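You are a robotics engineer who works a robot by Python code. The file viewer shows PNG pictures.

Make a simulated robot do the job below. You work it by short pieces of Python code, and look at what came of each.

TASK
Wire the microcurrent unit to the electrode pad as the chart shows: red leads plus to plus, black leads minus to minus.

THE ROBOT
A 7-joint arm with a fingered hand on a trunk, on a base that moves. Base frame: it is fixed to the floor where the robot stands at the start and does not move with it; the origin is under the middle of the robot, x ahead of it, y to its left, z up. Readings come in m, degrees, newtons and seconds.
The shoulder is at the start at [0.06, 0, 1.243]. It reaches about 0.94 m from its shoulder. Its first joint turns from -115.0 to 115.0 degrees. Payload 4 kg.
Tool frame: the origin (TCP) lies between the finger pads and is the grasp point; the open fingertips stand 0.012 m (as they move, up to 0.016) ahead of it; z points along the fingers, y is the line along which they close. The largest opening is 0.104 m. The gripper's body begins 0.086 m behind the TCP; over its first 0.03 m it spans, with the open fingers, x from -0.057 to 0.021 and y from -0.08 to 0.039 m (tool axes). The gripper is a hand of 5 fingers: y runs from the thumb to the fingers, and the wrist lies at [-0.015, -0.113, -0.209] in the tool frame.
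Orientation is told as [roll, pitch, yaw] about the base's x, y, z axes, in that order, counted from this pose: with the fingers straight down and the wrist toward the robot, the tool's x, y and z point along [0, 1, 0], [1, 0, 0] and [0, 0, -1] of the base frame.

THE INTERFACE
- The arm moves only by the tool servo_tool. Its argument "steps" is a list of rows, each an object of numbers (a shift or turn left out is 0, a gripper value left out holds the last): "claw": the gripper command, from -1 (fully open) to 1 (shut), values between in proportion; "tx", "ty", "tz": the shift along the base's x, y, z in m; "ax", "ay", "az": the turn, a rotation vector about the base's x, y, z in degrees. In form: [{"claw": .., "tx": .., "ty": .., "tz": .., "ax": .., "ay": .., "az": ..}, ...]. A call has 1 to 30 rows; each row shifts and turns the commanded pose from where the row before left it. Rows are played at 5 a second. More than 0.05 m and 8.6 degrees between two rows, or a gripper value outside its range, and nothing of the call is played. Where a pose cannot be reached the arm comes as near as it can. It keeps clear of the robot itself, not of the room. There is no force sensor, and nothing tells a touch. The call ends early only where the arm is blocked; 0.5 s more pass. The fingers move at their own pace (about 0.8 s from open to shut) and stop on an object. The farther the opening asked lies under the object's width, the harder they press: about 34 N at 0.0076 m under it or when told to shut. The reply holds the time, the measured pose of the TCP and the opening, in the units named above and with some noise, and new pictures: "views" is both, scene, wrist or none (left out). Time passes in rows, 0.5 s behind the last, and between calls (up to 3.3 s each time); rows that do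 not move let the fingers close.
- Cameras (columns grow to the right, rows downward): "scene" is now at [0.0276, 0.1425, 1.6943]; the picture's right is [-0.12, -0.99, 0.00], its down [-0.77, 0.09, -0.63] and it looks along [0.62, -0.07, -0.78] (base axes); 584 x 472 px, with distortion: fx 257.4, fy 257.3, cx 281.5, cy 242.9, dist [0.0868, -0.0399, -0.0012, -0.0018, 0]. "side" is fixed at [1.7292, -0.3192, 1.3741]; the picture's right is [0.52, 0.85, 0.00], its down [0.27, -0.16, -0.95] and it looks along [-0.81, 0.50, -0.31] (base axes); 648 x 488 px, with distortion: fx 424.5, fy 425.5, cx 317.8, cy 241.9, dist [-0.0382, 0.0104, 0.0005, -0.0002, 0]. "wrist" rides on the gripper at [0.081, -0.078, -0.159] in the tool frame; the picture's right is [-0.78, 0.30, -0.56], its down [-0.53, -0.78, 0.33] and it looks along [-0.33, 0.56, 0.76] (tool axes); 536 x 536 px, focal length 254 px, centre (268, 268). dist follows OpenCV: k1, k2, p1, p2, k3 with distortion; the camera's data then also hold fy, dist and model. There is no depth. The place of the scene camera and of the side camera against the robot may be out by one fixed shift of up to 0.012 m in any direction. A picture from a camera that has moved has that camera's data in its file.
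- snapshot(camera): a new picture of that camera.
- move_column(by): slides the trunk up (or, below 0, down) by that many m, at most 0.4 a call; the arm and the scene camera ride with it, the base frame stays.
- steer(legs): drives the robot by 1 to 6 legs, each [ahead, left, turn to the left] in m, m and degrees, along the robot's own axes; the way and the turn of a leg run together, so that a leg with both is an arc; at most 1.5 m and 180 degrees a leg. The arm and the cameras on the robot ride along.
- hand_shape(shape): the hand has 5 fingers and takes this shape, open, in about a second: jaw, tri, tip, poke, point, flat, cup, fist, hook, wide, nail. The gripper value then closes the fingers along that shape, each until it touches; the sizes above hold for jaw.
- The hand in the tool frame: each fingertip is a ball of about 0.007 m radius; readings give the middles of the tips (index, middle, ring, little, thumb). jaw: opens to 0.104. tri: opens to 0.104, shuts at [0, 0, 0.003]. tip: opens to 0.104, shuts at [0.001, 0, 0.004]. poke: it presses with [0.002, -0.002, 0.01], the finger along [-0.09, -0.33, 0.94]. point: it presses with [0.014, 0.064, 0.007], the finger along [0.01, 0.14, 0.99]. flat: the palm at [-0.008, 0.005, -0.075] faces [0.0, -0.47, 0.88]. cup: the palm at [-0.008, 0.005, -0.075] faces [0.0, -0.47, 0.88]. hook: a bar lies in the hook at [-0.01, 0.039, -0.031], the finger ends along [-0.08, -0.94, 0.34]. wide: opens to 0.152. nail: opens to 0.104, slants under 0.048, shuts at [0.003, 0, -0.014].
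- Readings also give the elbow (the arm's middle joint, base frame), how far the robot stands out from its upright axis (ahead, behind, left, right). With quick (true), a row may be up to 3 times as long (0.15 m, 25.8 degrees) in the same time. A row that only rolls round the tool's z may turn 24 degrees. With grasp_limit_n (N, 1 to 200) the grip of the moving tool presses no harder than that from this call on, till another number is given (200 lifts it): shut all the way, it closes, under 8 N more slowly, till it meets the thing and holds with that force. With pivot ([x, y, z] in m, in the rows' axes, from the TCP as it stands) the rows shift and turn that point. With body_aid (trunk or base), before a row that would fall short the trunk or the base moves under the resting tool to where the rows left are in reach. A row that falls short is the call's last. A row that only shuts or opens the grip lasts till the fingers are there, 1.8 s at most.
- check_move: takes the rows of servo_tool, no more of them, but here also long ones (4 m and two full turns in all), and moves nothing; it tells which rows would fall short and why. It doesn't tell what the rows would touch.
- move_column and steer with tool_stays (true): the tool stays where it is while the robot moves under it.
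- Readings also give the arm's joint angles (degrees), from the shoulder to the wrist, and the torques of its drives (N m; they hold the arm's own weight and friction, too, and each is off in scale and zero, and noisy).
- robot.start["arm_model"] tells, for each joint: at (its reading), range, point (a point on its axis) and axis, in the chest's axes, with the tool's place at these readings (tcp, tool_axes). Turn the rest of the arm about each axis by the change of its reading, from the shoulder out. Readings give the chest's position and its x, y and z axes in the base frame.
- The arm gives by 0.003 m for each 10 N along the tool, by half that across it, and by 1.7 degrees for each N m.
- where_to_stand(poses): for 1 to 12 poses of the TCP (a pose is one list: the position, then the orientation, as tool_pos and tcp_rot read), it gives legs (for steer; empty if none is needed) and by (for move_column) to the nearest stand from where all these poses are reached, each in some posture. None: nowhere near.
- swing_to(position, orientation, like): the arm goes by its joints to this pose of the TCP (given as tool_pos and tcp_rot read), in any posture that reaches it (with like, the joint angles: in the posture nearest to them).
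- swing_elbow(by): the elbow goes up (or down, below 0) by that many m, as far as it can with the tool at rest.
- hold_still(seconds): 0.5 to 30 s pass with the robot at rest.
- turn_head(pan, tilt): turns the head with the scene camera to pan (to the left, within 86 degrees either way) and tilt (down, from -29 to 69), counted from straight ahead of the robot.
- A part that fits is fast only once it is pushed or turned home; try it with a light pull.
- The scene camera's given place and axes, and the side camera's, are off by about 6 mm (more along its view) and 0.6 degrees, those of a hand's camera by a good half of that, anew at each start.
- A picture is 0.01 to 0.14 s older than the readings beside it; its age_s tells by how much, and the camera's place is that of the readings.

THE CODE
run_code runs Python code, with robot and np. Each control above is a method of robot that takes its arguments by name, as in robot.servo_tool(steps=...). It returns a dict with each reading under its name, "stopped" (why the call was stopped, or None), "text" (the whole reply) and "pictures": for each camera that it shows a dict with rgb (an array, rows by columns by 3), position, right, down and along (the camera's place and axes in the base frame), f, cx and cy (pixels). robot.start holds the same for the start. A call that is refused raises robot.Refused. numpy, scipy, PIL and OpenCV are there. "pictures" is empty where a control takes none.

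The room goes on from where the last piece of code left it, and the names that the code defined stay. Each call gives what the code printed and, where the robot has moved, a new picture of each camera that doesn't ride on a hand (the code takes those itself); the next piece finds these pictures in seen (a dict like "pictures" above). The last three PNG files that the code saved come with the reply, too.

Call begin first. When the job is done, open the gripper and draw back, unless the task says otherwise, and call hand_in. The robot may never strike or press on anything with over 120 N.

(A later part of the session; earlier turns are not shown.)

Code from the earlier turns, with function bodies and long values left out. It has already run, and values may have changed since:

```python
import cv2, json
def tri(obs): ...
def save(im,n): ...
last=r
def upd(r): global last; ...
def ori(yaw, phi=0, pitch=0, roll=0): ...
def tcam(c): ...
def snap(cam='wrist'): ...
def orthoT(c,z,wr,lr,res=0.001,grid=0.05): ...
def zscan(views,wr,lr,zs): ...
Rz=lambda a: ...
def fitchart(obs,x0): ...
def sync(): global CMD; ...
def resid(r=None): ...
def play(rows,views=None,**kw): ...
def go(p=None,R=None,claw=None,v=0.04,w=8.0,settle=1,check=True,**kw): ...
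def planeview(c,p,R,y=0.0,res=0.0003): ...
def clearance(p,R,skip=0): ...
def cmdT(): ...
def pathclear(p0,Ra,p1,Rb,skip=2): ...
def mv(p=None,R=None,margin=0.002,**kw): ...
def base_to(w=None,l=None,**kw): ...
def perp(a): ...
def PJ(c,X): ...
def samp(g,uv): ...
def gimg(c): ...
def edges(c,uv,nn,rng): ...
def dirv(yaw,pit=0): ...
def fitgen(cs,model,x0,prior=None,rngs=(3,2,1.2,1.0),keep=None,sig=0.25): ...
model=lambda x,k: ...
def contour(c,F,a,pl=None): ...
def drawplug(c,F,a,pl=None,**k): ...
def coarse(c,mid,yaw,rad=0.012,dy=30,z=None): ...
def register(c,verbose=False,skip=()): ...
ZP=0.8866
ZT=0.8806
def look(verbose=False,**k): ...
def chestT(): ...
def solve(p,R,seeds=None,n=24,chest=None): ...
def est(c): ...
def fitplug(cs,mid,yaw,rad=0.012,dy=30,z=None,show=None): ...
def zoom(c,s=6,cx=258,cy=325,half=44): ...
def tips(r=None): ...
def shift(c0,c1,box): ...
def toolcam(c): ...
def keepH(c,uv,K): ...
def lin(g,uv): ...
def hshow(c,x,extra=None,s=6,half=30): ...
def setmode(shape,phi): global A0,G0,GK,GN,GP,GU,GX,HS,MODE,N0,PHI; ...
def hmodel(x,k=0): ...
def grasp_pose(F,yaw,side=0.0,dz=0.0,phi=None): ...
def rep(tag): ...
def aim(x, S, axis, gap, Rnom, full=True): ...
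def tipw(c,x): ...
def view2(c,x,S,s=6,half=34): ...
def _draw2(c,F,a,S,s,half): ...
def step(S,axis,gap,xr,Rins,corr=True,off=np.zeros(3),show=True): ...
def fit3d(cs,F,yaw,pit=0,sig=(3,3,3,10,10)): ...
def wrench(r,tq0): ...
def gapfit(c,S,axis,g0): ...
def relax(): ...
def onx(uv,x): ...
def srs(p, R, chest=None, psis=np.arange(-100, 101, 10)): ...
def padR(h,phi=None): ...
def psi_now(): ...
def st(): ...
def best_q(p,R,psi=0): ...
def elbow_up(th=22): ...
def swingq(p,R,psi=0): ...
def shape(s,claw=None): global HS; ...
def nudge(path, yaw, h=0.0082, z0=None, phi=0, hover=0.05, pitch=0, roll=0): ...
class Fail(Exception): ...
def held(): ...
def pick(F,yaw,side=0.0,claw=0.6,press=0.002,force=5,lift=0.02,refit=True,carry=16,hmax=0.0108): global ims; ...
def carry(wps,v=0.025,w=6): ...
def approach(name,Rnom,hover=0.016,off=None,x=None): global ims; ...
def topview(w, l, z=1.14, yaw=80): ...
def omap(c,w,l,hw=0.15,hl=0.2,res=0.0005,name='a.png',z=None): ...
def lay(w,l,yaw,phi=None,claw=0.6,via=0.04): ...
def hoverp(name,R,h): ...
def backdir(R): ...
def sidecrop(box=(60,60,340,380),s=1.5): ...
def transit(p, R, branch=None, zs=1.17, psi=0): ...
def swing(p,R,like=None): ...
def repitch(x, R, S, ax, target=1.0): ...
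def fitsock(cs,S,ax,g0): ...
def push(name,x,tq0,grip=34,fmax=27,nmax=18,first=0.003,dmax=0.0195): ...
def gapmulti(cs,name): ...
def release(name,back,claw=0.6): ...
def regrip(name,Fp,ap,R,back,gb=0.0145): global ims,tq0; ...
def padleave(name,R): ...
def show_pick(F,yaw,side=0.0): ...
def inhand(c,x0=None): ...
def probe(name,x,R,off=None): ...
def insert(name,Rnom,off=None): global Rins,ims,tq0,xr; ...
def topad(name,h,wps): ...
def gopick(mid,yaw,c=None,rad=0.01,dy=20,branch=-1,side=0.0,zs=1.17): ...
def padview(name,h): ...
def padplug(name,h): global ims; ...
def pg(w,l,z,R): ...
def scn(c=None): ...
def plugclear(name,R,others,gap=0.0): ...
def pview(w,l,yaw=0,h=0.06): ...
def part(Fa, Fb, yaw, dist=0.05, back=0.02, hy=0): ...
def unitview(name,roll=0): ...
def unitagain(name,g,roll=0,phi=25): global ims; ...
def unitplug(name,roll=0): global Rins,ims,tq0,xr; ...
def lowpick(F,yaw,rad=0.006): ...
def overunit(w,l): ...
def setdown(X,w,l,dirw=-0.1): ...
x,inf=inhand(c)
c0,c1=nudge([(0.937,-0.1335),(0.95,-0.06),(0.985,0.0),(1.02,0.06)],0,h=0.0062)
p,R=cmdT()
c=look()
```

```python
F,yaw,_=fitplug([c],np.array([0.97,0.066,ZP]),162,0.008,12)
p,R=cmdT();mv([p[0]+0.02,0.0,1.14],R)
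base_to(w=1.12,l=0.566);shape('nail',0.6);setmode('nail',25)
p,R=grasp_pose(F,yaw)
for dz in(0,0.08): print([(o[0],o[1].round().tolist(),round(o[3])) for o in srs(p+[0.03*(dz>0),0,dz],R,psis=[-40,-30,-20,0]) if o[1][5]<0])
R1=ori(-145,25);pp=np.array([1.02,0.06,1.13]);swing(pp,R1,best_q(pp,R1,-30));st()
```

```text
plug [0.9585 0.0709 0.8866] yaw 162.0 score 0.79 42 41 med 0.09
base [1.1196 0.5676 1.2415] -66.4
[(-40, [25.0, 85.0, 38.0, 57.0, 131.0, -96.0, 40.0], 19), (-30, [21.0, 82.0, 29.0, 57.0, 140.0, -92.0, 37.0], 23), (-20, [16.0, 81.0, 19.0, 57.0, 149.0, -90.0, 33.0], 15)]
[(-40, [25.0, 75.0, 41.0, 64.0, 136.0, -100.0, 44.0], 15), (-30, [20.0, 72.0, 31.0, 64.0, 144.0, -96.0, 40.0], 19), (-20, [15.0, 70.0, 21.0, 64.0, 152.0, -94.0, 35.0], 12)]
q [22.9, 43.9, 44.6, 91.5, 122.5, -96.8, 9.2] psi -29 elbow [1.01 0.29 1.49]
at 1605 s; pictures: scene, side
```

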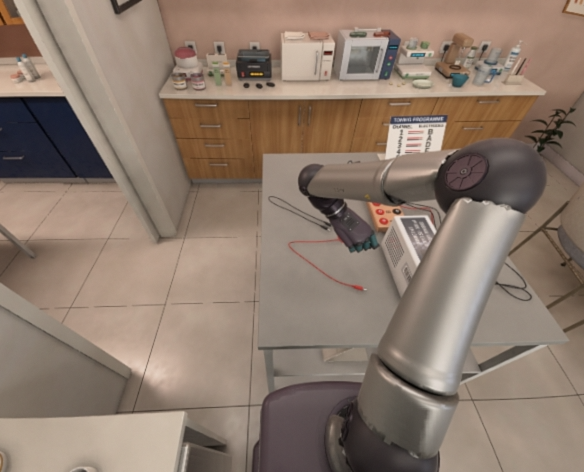

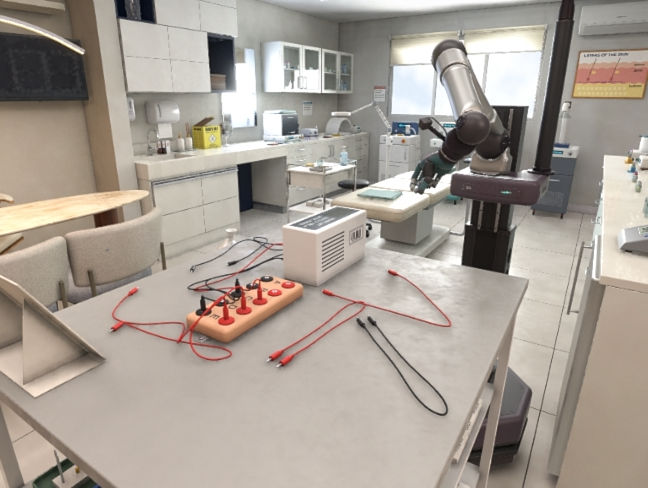

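```python
x=lowpick(F,yaw);st()
```

```text
q [21.1, 73.7, 34.1, 62.6, 141.4, -98.2, 40.5] psi -33 elbow [0.99 0.19 1.34]
plug [0.9587 0.0712 0.8866] yaw 161.7 score 0.82 42 39 med 0.10
refit [-0.2  0.8] -0.7 28; tips 7.8 mm up; inhand [13.7 -1.9  1.4 -1.4  2. ] 21 [  3.9   9.3 -14.2] [  3.4 -11.5 -15.4]
q [22.8, 80.0, 31.6, 60.2, 138.0, -93.8, 38.5] psi -32 elbow [0.97 0.19 1.3 ]
at 1614 s; pictures: scene, side, a.png
```

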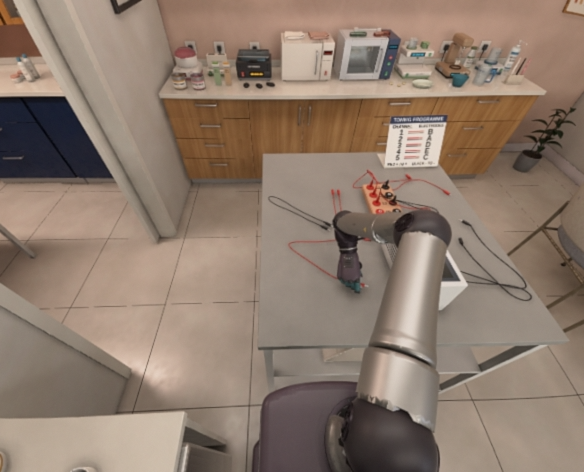

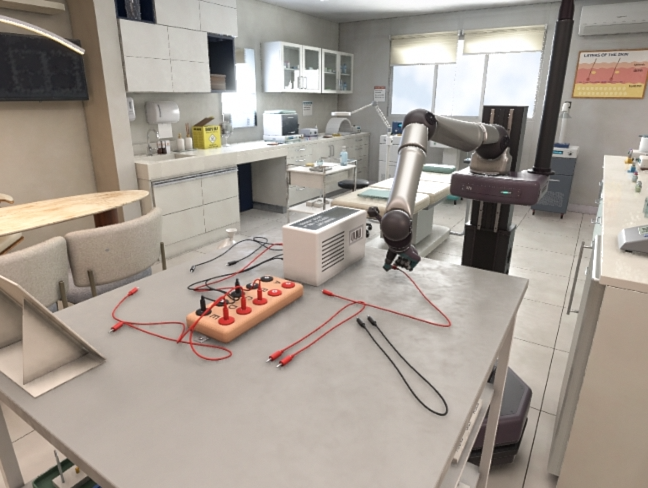

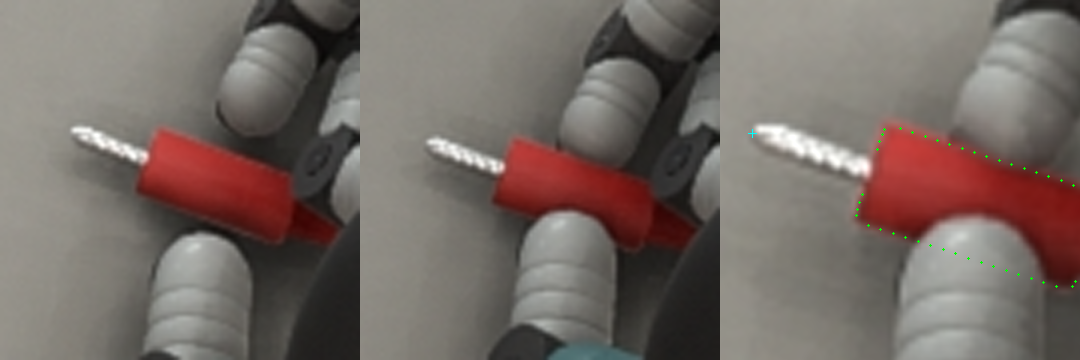

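```python
carry([([0.99,0.06,0.98],ori(-175,25,0)),([1.0,0.03,1.08],ori(-140,25,-10)),([0.98,-0.07,1.25],ori(-100,25,-25)),([0.95,-0.14,1.42],ori(-90,25,-35))],v=0.025);st()
s1,s2=overunit(0.45,-0.15)
omap(s1,0.58,-0.1,0.25,0.4,0.001,'a.png')
```

```text
q [37.1, 24.4, 44.6, 80.3, 97.9, -47.2, -30.4] psi -20 elbow [1.02 0.4  1.56]
base [0.816  0.5643 1.392 ] -66.3
base [0.5823 0.5675 1.3914] -66.4
q [34.4, 26.0, 49.0, 78.3, 95.2, -53.9, -29.3] psi -23 elbow [0.49 0.38 1.71]
at 1654 s; pictures: scene, side, a.png
```

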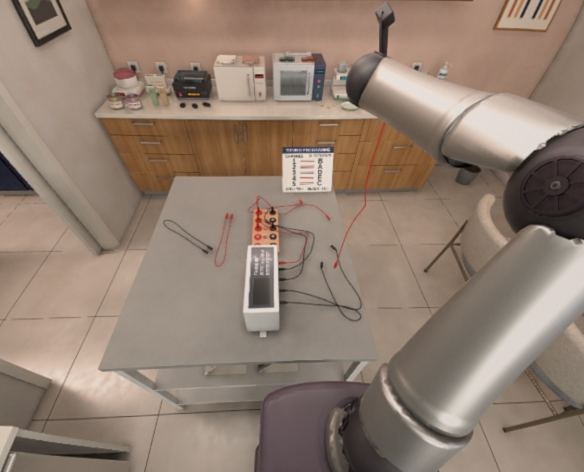

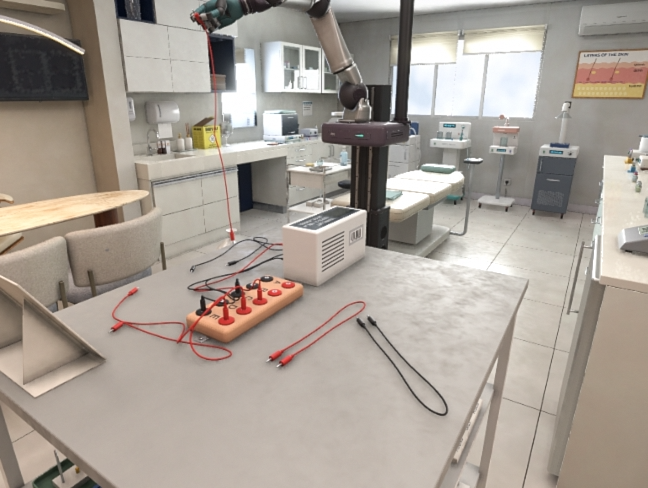

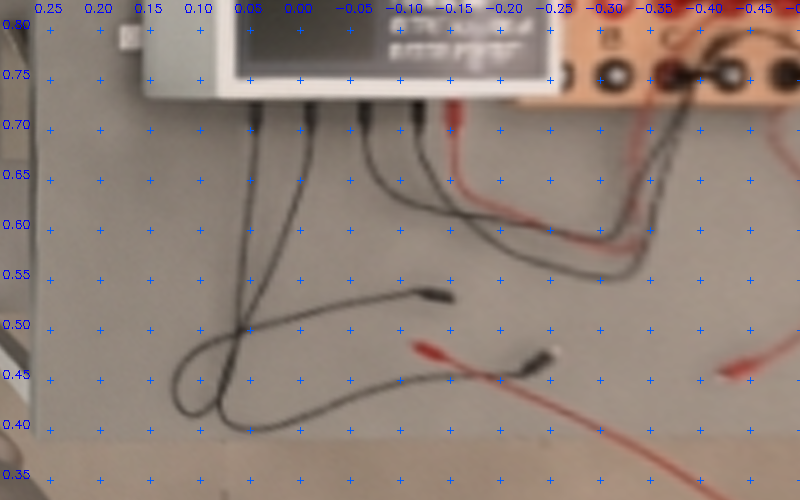

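```python
X,e=tri([(s1,(336,265)),(s2,(234,240))]);print(X,e)
elbow_up(10)
setdown(X,0.48,-0.115,-0.1)
s1=tcam(snap('scene')[0]);omap(s1,0.58,-0.1,0.25,0.4,0.001,'a.png');print(cmdT()[0])
```

```text
[ 0.4872 -0.0863  0.9521] [0.000687277971317401, 0.0006872779713173865]
q [10.1, 11.3, 4.0, 123.3, 70.2, -33.1, 17.5] psi -1 elbow [0.57 0.44 1.74]
[0.4244 0.013  1.38  ]
at 1670 s; pictures: scene, side, a.png
```

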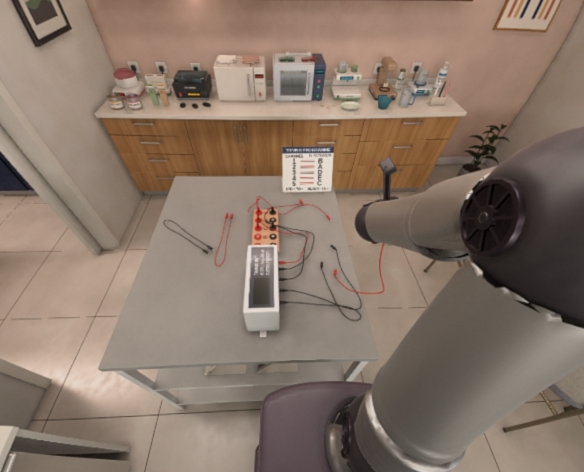

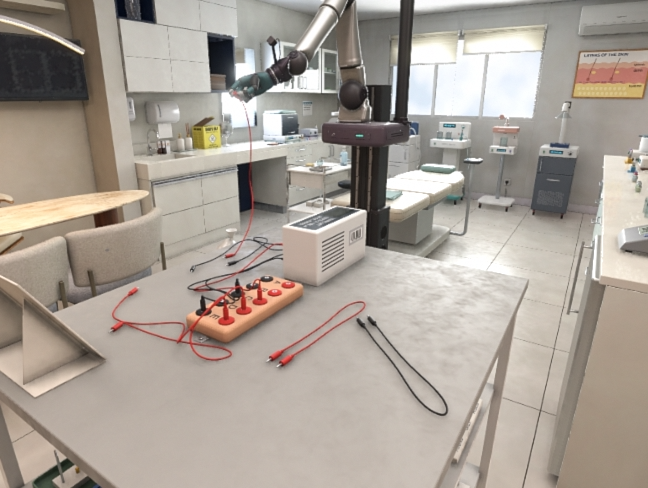

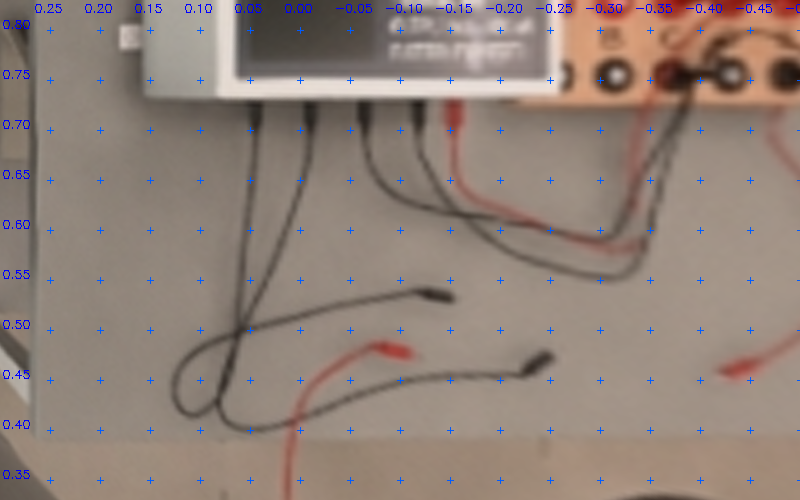

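```python
carry([([0.45,0.09,1.28],ori(-65,25,-25))],v=0.015)
r=upd(robot.move_column(by=-0.15,tool_stays=True));sync();st()
carry([([0.49,0.14,1.18],ori(-55,25,-15)),([0.55,0.14,1.09],ori(-25,25,-5)),([0.62,0.07,1.01],ori(0,25))],v=0.018);elbow_up(15);st()
c=look();est(c);x,inf=inhand(c);print(x.round(1),inf['inl'],c['nreg'])
print(unitplug('2+'));st()
```

```text
q [0.2, -10.5, -21.3, 131.4, -74.7, -0.8, 133.3] psi -5 elbow [0.58 0.57 1.59]
q [21.6, 38.4, 13.6, 122.6, -57.6, -24.3, 54.9] psi -9 elbow [0.49 0.31 1.52]
[14.6 -3.2  1.6 -0.9 -9.4] 20 5
2+ x [14.7 -2.6  1.7  0.1 -6.5] aim err [-1.6 -0.2  0.8] -> tip [2.6 2.2 5.1] dx [ -0.7   0.3   0.5  -6.3 -12.8] 22 F [ 1.7 -0.4 -2. ] reg 0
push 7.6/6(1.0) 10.2/7(0.7) 11.6/9(0.9) 11.8/11(0.8) 12.8/13(1.3) 13.9/15(1.1) 14.6/17(0.2) F [17. -4. -5.]
2+ gap 5.3 tilt -0.1 1.2 [(np.float64(-0.4), 32), (np.float64(5.3), 41), (np.float64(-517.5), 0)]
[17.1 -0.9  1.3  1.3 -2.3] 21 [  3.7   8.7 -13.9] [  2.9 -10.6 -16.4]
push 9.3/5(0.5) 10.1/8(1.0) 10.7/11(0.3) 11.8/13(0.2) 12.0/16(0.3) 13.2/18(0.4) 13.5/19(1.4) 17.9/16(0.2)* 18.0/19(0.2) F [19.  1. -1.]
2+ gap 0.7 tilt 1.1 1.8 [(np.float64(0.7), 40), (np.float64(249.4), 1), (np.float64(-123.1), 0)]
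(True, np.float64(0.7273972260831708))
q [14.2, 41.1, 15.0, 122.0, -39.7, -23.6, 43.1] psi -10 elbow [0.52 0.29 1.51]
at 1723 s; pictures: scene, side, a.png
```

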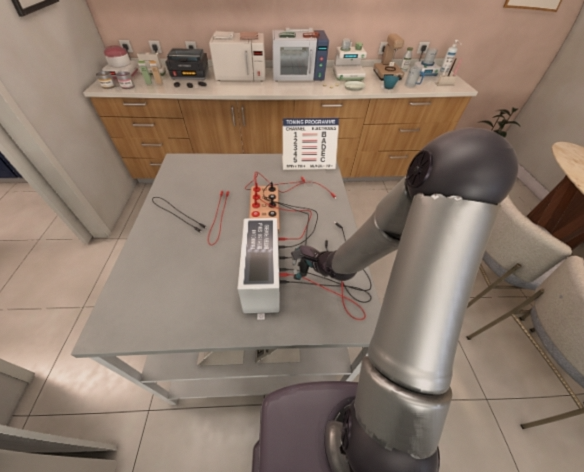

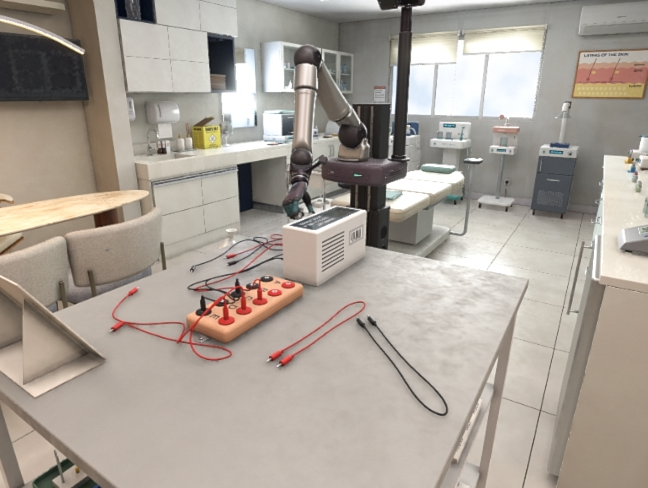

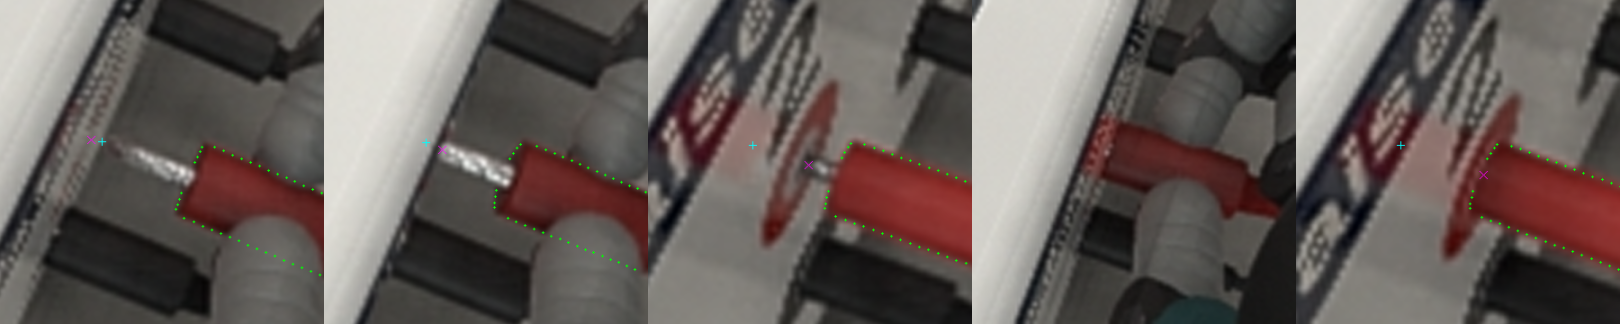

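```python
p,R=cmdT();mv(p+[-0.03,0,0.17],R);elbow_up()
base_to(w=1.08,l=0.565)
shape('point')
c=pview(1.10,-0.27,0,h=0.09);st()
omap(c,1.15,-0.3,0.17,0.2,0.0005,'a.png')
```

```text
base [1.0854 0.5652 1.2442] -66.4
q [-1.6, 64.6, -2.3, 62.8, 9.5, 15.5, -8.9] psi 2 elbow [1.08 0.19 1.4 ]
at 1737 s; pictures: scene, side, a.png
```

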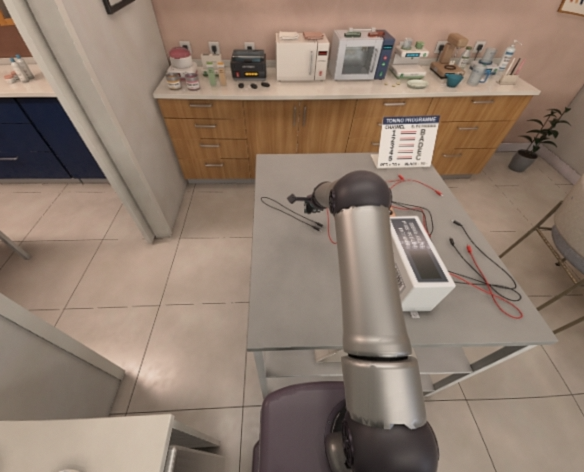

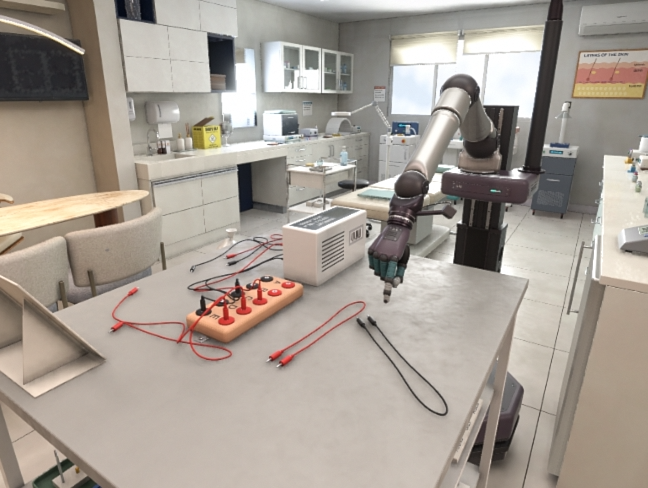

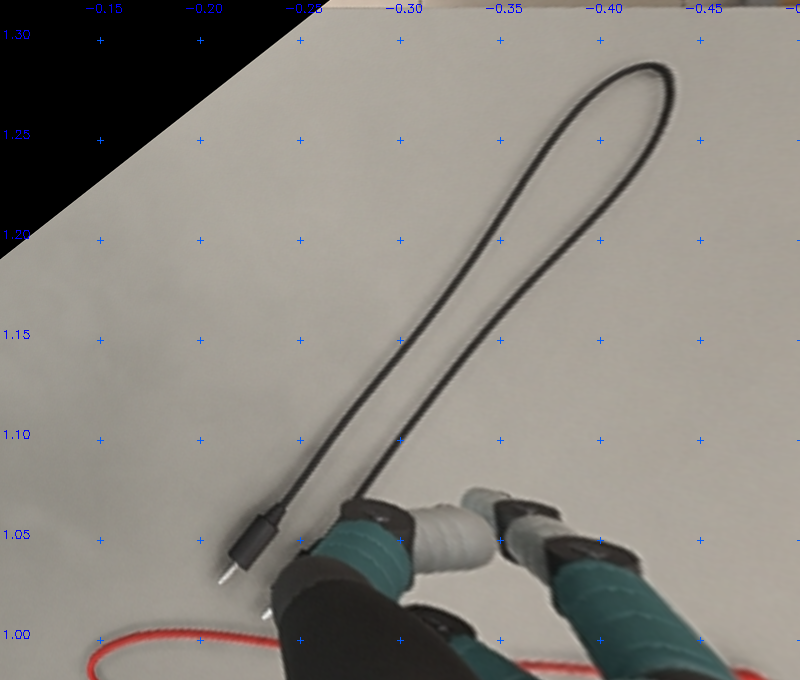

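```python
c0,c1=nudge([(1.148,-0.308),(1.185,-0.24),(1.20,-0.12),(1.19,0.02),(1.17,0.12)],0,h=0.0062)
p,R=cmdT();mv(p+[-0.14,-0.03,0.09],R);c=look();est(c)
save(np.hstack([orthoT(k,ZP,(0.95,1.33),(-0.3,0.2),0.0009,0.05) for k in(c1,c)]),'a.png')
```

```text
at 1758 s; pictures: scene, side, a.png
```

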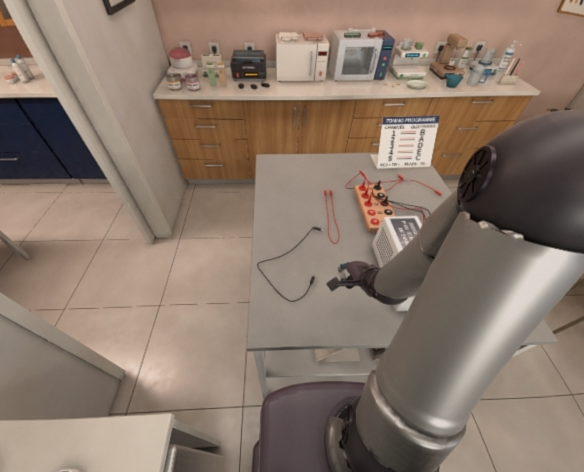

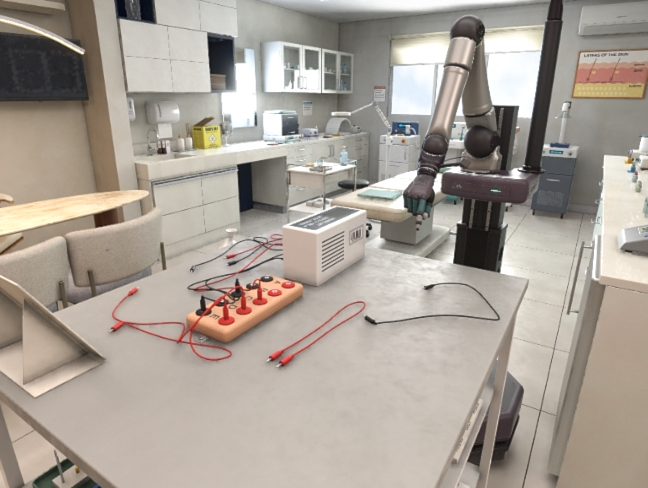

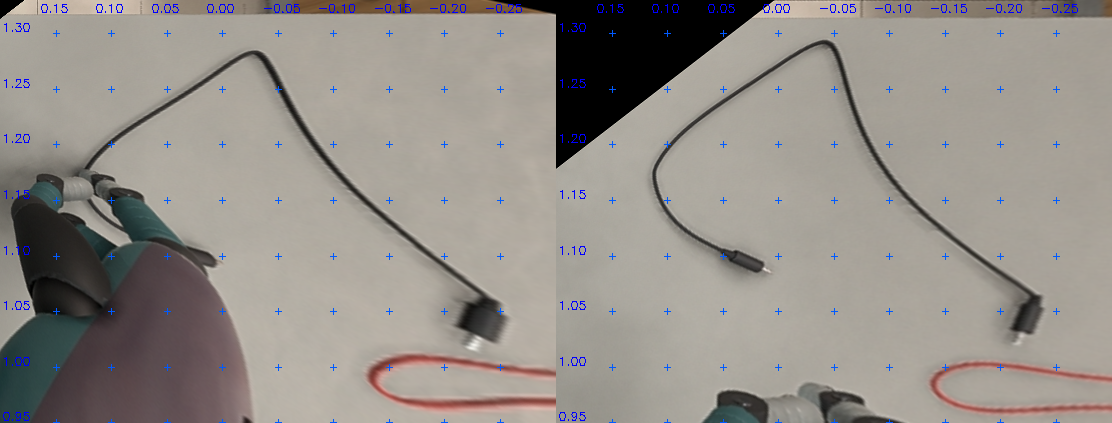

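```python
x=gopick(np.array([1.095,0.027,ZP]),-113,c=c);st()
```

```text
plug [1.09   0.0178 0.8866] yaw -113.9 score 0.83 44 44 med 0.08
plug [1.0905 0.0169 0.8866] yaw -114.6 score 0.85 43 41 med 0.10
refit [-0.6  0.9] 0.2 30; tips 8.0 mm up; inhand [15.  -2.5  1.4 -0.4  1.2] 25 [  4.1   8.1 -13.3] [  3. -13. -15.]
q [-23.3, 64.3, -2.4, 91.5, 126.9, -52.9, 7.3] psi 2 elbow [1.2  0.21 1.39]
at 1782 s; pictures: scene, side, a.png
```

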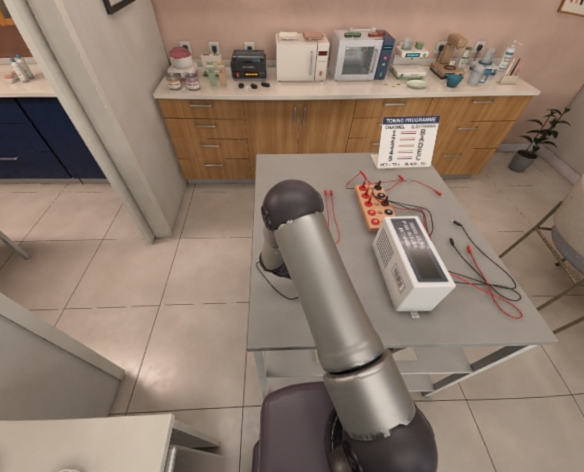

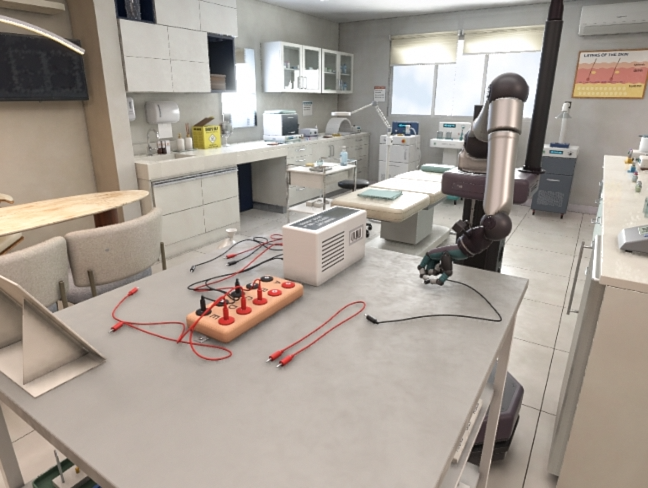

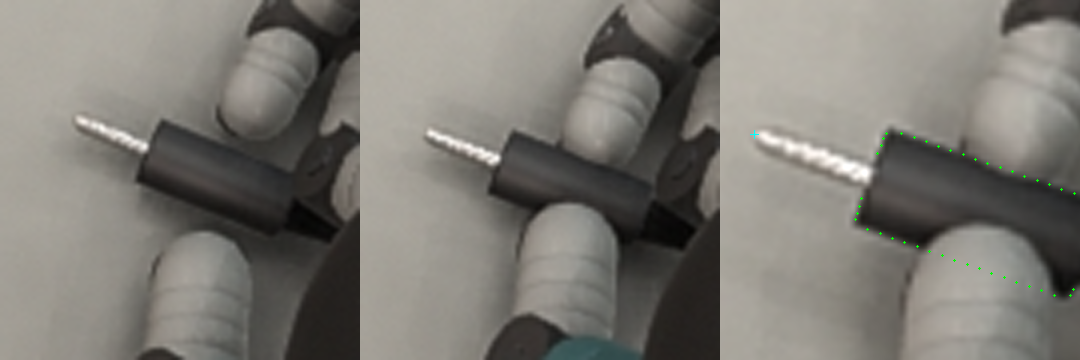

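```python
carry([([1.10,0.0,1.06],ori(-110,25,-10)),([1.10,-0.08,1.25],ori(-100,25,-25)),([1.08,-0.16,1.42],ori(-90,25,-35))],v=0.025);st()
s1,s2=overunit(0.54,-0.13)
omap(s1,0.58,-0.1,0.25,0.4,0.001,'a.png')
```

```text
q [-19.5, 24.1, -7.1, 74.7, 115.8, -51.6, -26.6] psi 3 elbow [1.12 0.37 1.56]
base [0.8161 0.568  1.3919] -66.4
base [0.5816 0.5679 1.3927] -66.5
q [-13.8, 17.9, -3.7, 81.3, 114.2, -49.1, -27.1] psi 1 elbow [0.6  0.4  1.73]
at 1820 s; pictures: scene, side, a.png
```

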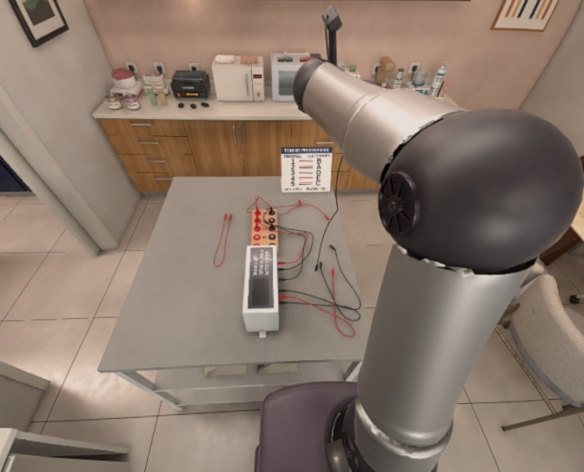

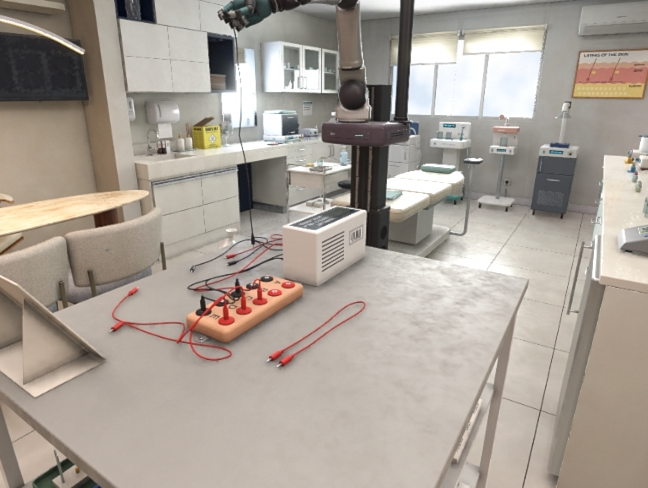

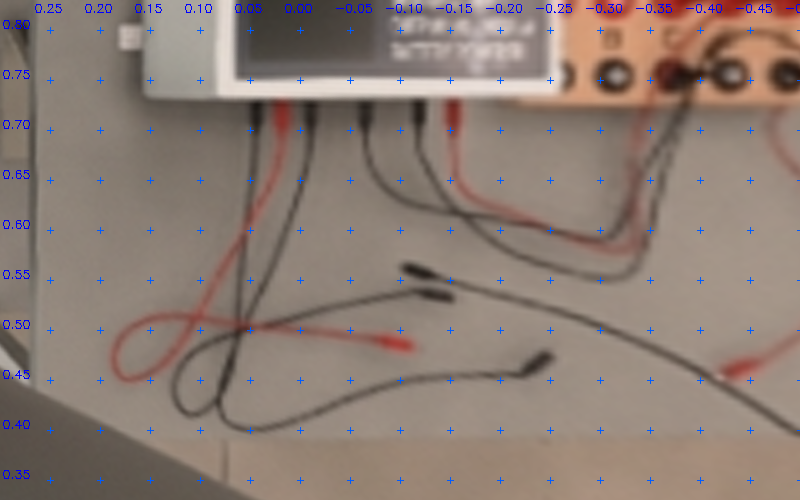

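```python
X,e=tri([(s1,(316,269)),(s2,(253,241))]);print(X,e)
setdown(X,0.503,-0.225,-0.1)
s1=tcam(snap('scene')[0]);omap(s1,0.58,-0.1,0.25,0.4,0.001,'a.png');print(cmdT()[0])
```

```text
[ 0.5647 -0.0721  0.9554] [0.006462521691389185, 0.006462521691389012]
q [-15.0, 26.0, -17.7, 104.4, 86.6, -30.3, 9.4] psi 8 elbow [0.62 0.36 1.71]
[ 0.4593 -0.0929  1.38  ]
at 1834 s; pictures: scene, side, a.png
```

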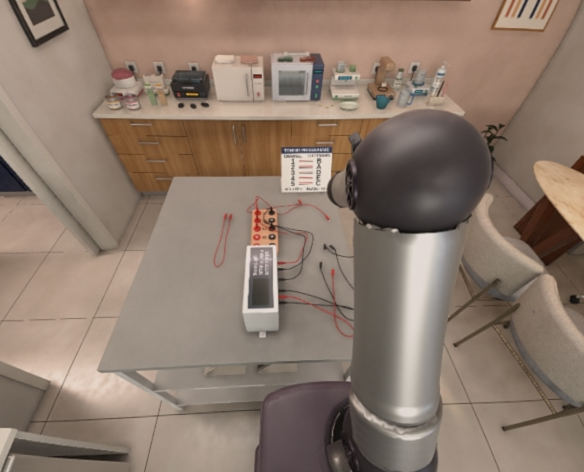

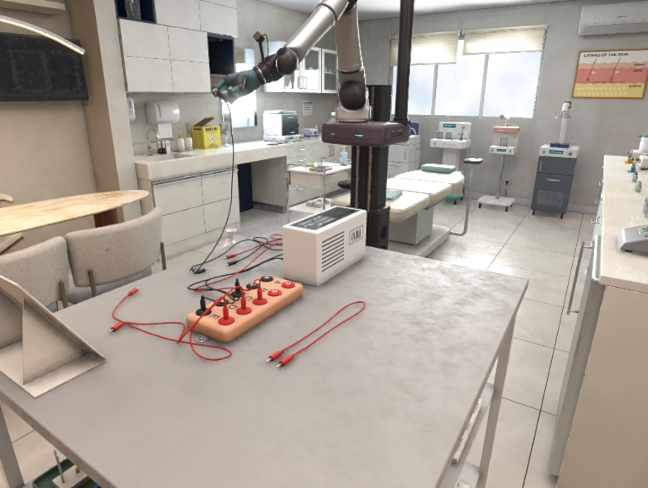

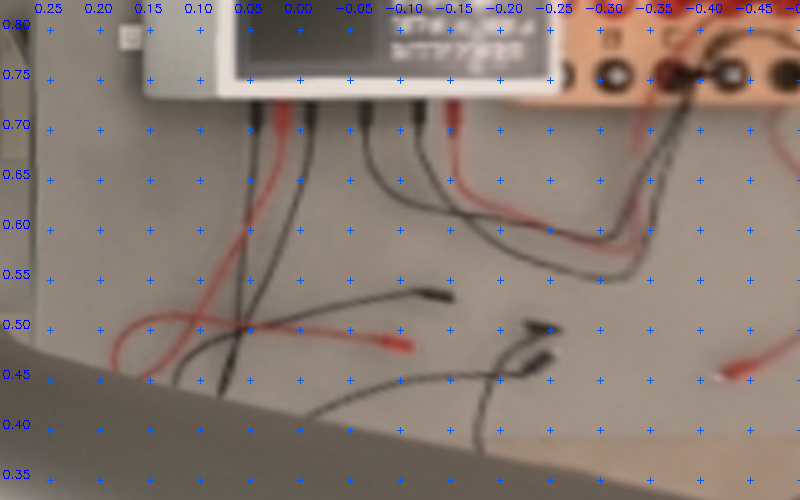

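```python
R=ori(-90,25,-30)
carry([([0.49,-0.03,1.43],R)],v=0.012)
s1=tcam(snap('scene')[0]);a=orthoT(s1,ZP,(0.38,0.62),(-0.35,0.05),0.0008,0.05)
carry([([0.49,0.02,1.44],R)],v=0.008)
s1=tcam(snap('scene')[0]);b=orthoT(s1,ZP,(0.38,0.62),(-0.35,0.05),0.0008,0.05)
save(np.hstack([a,b]),'a.png');save(sidecrop((160,180,320,300),4),'b.png');st()
```

```text
q [-20.0, 2.8, -14.6, 121.5, 93.1, -39.7, -0.5] psi 1 elbow [0.58 0.49 1.74]
at 1839 s; pictures: scene, side, a.png, b.png
```

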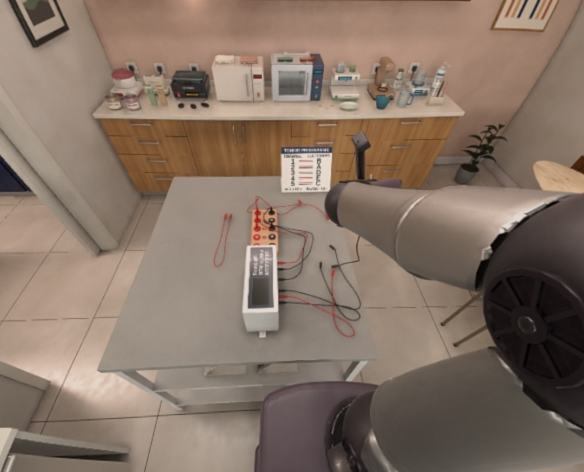

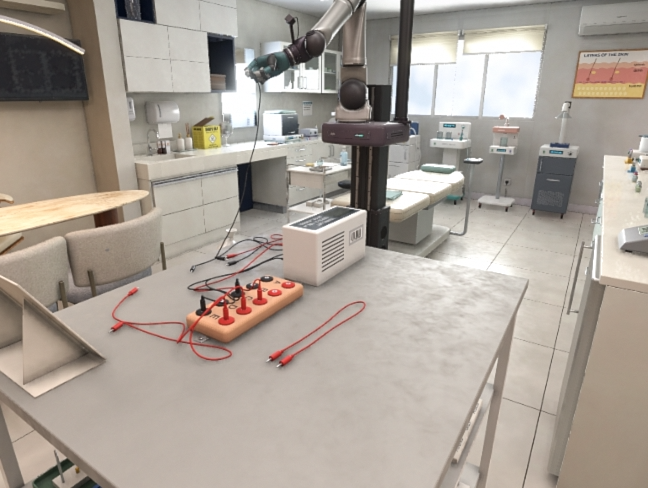

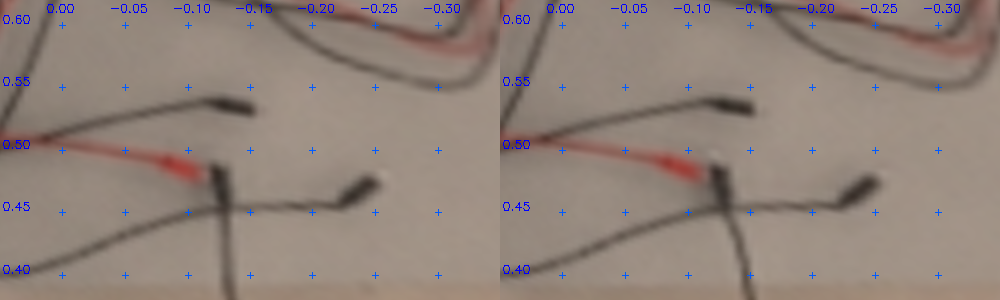

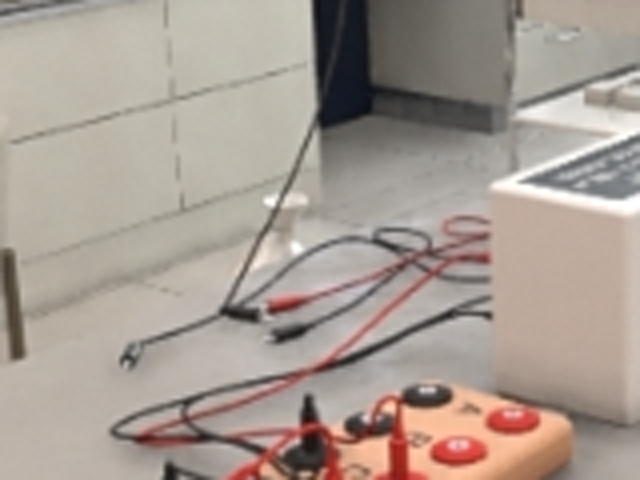

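```python
carry([([0.47,-0.15,1.48],ori(-90,25,-35)),([0.46,-0.19,1.59],ori(-90,25,-35))],v=0.015)
for yw in(-90,-75,-60):
  for pt_ in(-35,-50):
    R=ori(yw,25,pt_);l=-0.3
    while srs(np.array([0.45,l,1.55]),R,psis=[0]): l-=0.005
    print(yw,pt_,round(l,3))
print(last['trunk travel left (down, up)'])
```

```text
-90 -35 -0.335
-90 -50 -0.37
-75 -35 -0.355
-75 -50 -0.385
-60 -35 -0.355
-60 -50 -0.385
[-0.973, 0.017]
at 1845 s; pictures: scene, side
```

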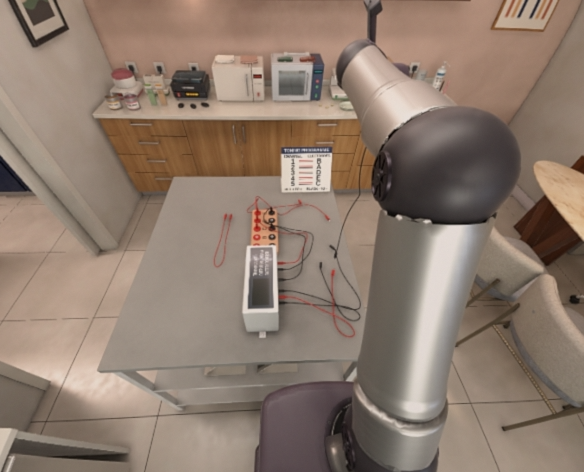

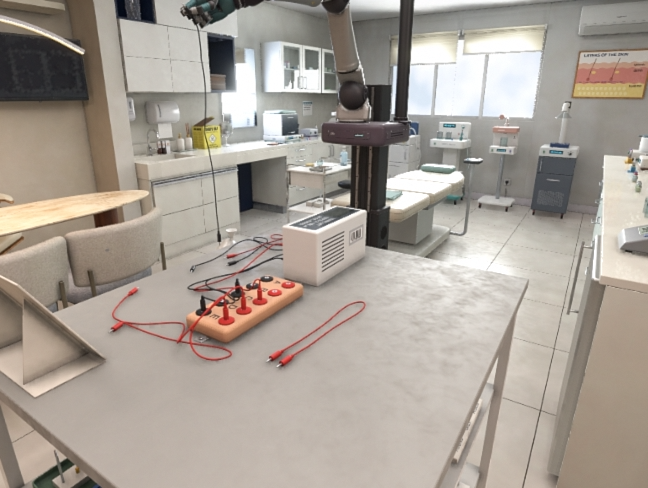

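```python
R=ori(-78,25,-50)
carry([([0.435,-0.365,1.565],R)],v=0.012);upd(robot.hold_still(seconds=2));st()
s1=tcam(snap('scene')[0]);s2=tcam(snap('side')[0])
save(np.hstack([cv2.resize(s1['rgb'][170:290,280:400],None,fx=4,fy=4,interpolation=cv2.INTER_CUBIC),cv2.resize(s2['rgb'][200:320,120:240],None,fx=4,fy=4,interpolation=cv2.INTER_CUBIC)]),'a.png')
```

```text
q [5.9, 59.1, 3.0, 26.0, 128.2, -25.2, -48.6] psi -3 elbow [0.54 0.21 1.57]
at 1852 s; pictures: scene, side, a.png
```

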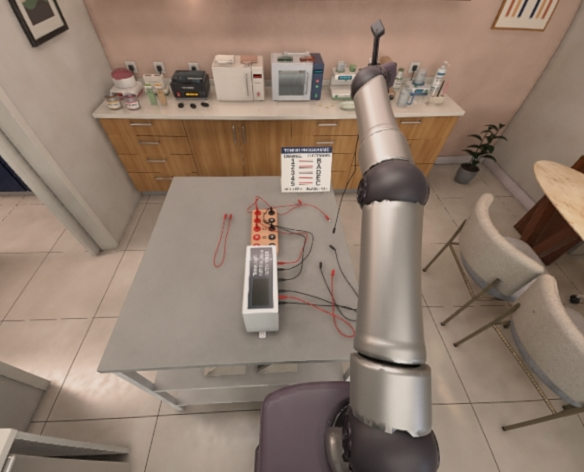

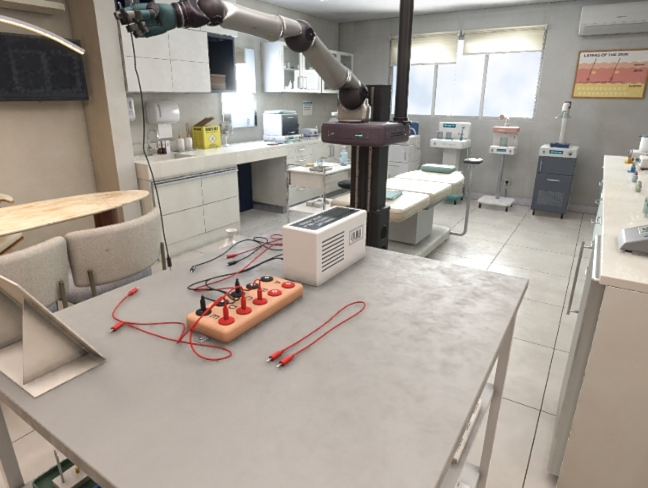

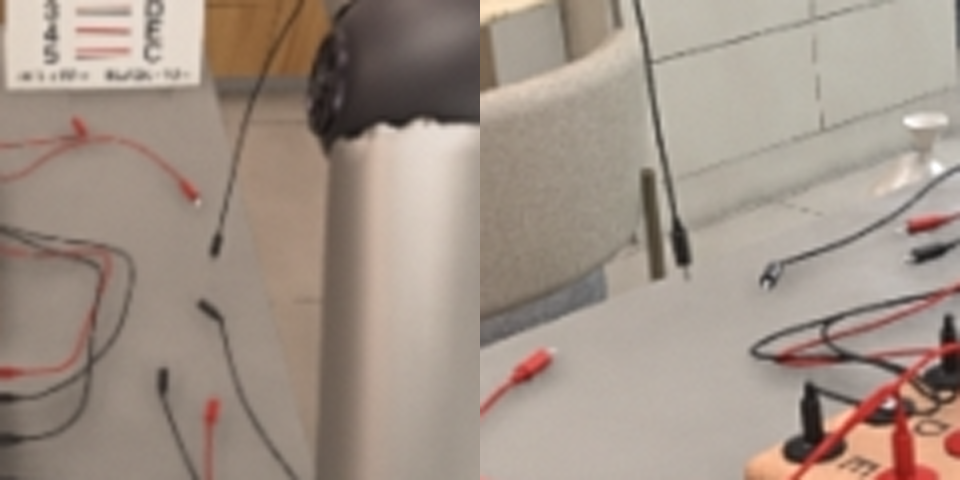

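```python
X,e=tri([(s1,(333.3,230.8)),(s2,(170.1,260.3))]);print(X,e)
p=cmdT()[0];zt=p[2]-(X[2]-0.0265-ZT);print(zt)
dw=0.455-X[0]
def dbl():
    s1=tcam(snap('scene')[0]);s2=tcam(snap('side')[0])
    return np.vstack([cv2.resize(s1['rgb'][200:280,290:390],None,fx=4,fy=4,interpolation=cv2.INTER_CUBIC),cv2.resize(s2['rgb'][220:300,140:240],None,fx=4,fy=4,interpolation=cv2.INTER_CUBIC)])
o=[]
carry([([p[0]+dw,p[1],zt+0.004],R),([p[0]+dw,p[1]+0.035,zt-0.008],R)],v=0.006);o.append(dbl())
carry([([p[0]+dw-0.005,p[1]+0.09,zt-0.022],R)],v=0.008);o.append(dbl())
carry([([p[0]+dw-0.015,p[1]+0.15,zt-0.06],R)],v=0.008);o.append(dbl())
save(np.hstack(o),'a.png');print(cmdT()[0])
```

```text
[ 0.452  -0.3028  0.9383] [0.007679680149368772, 0.007679680149368912]
1.5338275159826826
[ 0.422  -0.2155  1.4748]
at 1867 s; pictures: scene, side, a.png
```

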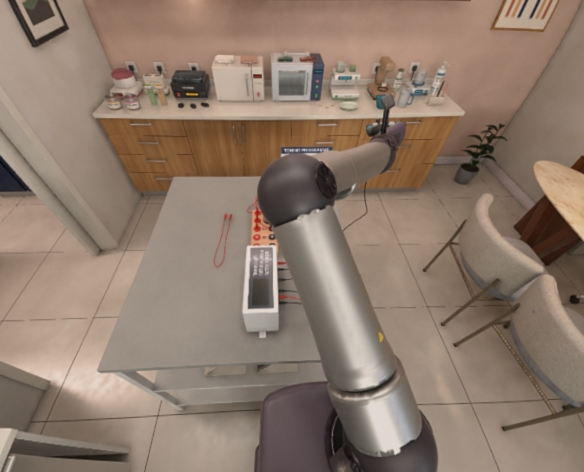

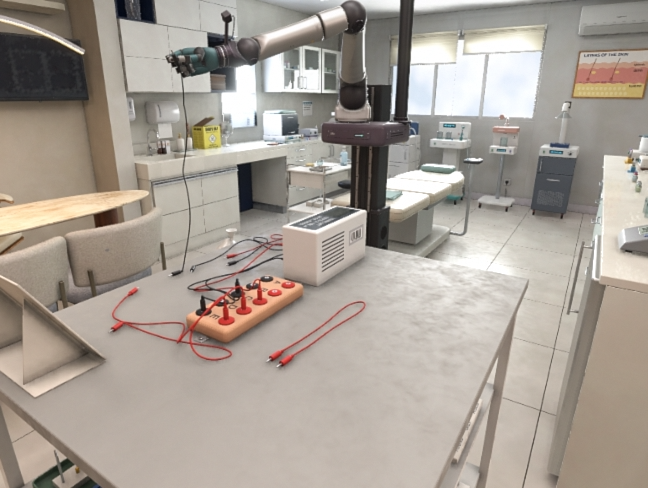

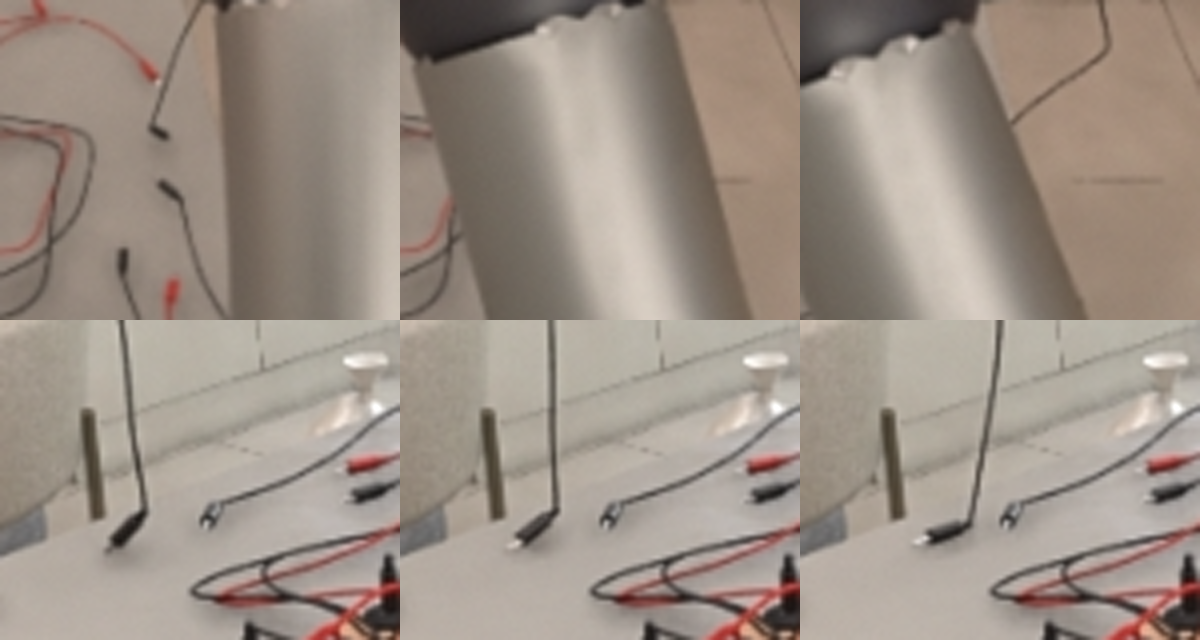

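```python
carry([([0.41,-0.11,1.37],ori(-80,25,-35)),([0.43,0.03,1.26],ori(-70,25,-25))],v=0.012);elbow_up(15)
r=upd(robot.move_column(by=-0.15,tool_stays=True));sync();st()
carry([([0.49,0.11,1.16],ori(-55,25,-15)),([0.56,0.14,1.07],ori(-25,25,-5)),([0.62,0.125,0.99],ori(0,25))],v=0.018);elbow_up(15);st()
c=look();est(c);x,inf=inhand(c);print(x.round(1),inf['inl'],c['nreg'])
s1=tcam(snap('scene')[0]);omap(s1,0.58,-0.1,0.25,0.4,0.001,'a.png');save(c['rgb'],'b.png')
print(plugclear('1-',ori(0,25),['2+','2-']))
```

```text
q [-49.8, 7.9, -71.5, 124.8, 158.8, 7.5, -88.3] psi 8 elbow [0.61 0.48 1.59]
q [-4.7, 39.8, -17.1, 131.8, 126.0, 44.8, -121.2] psi 11 elbow [0.59 0.29 1.51]
[ 15.9  -3.5   1.6   0.3 -13.4] 21 2
(['2+ 0(8)', '2- 10(6)'], (0.0103, 'unit', 2))
at 1888 s; pictures: scene, side, a.png, b.png
```

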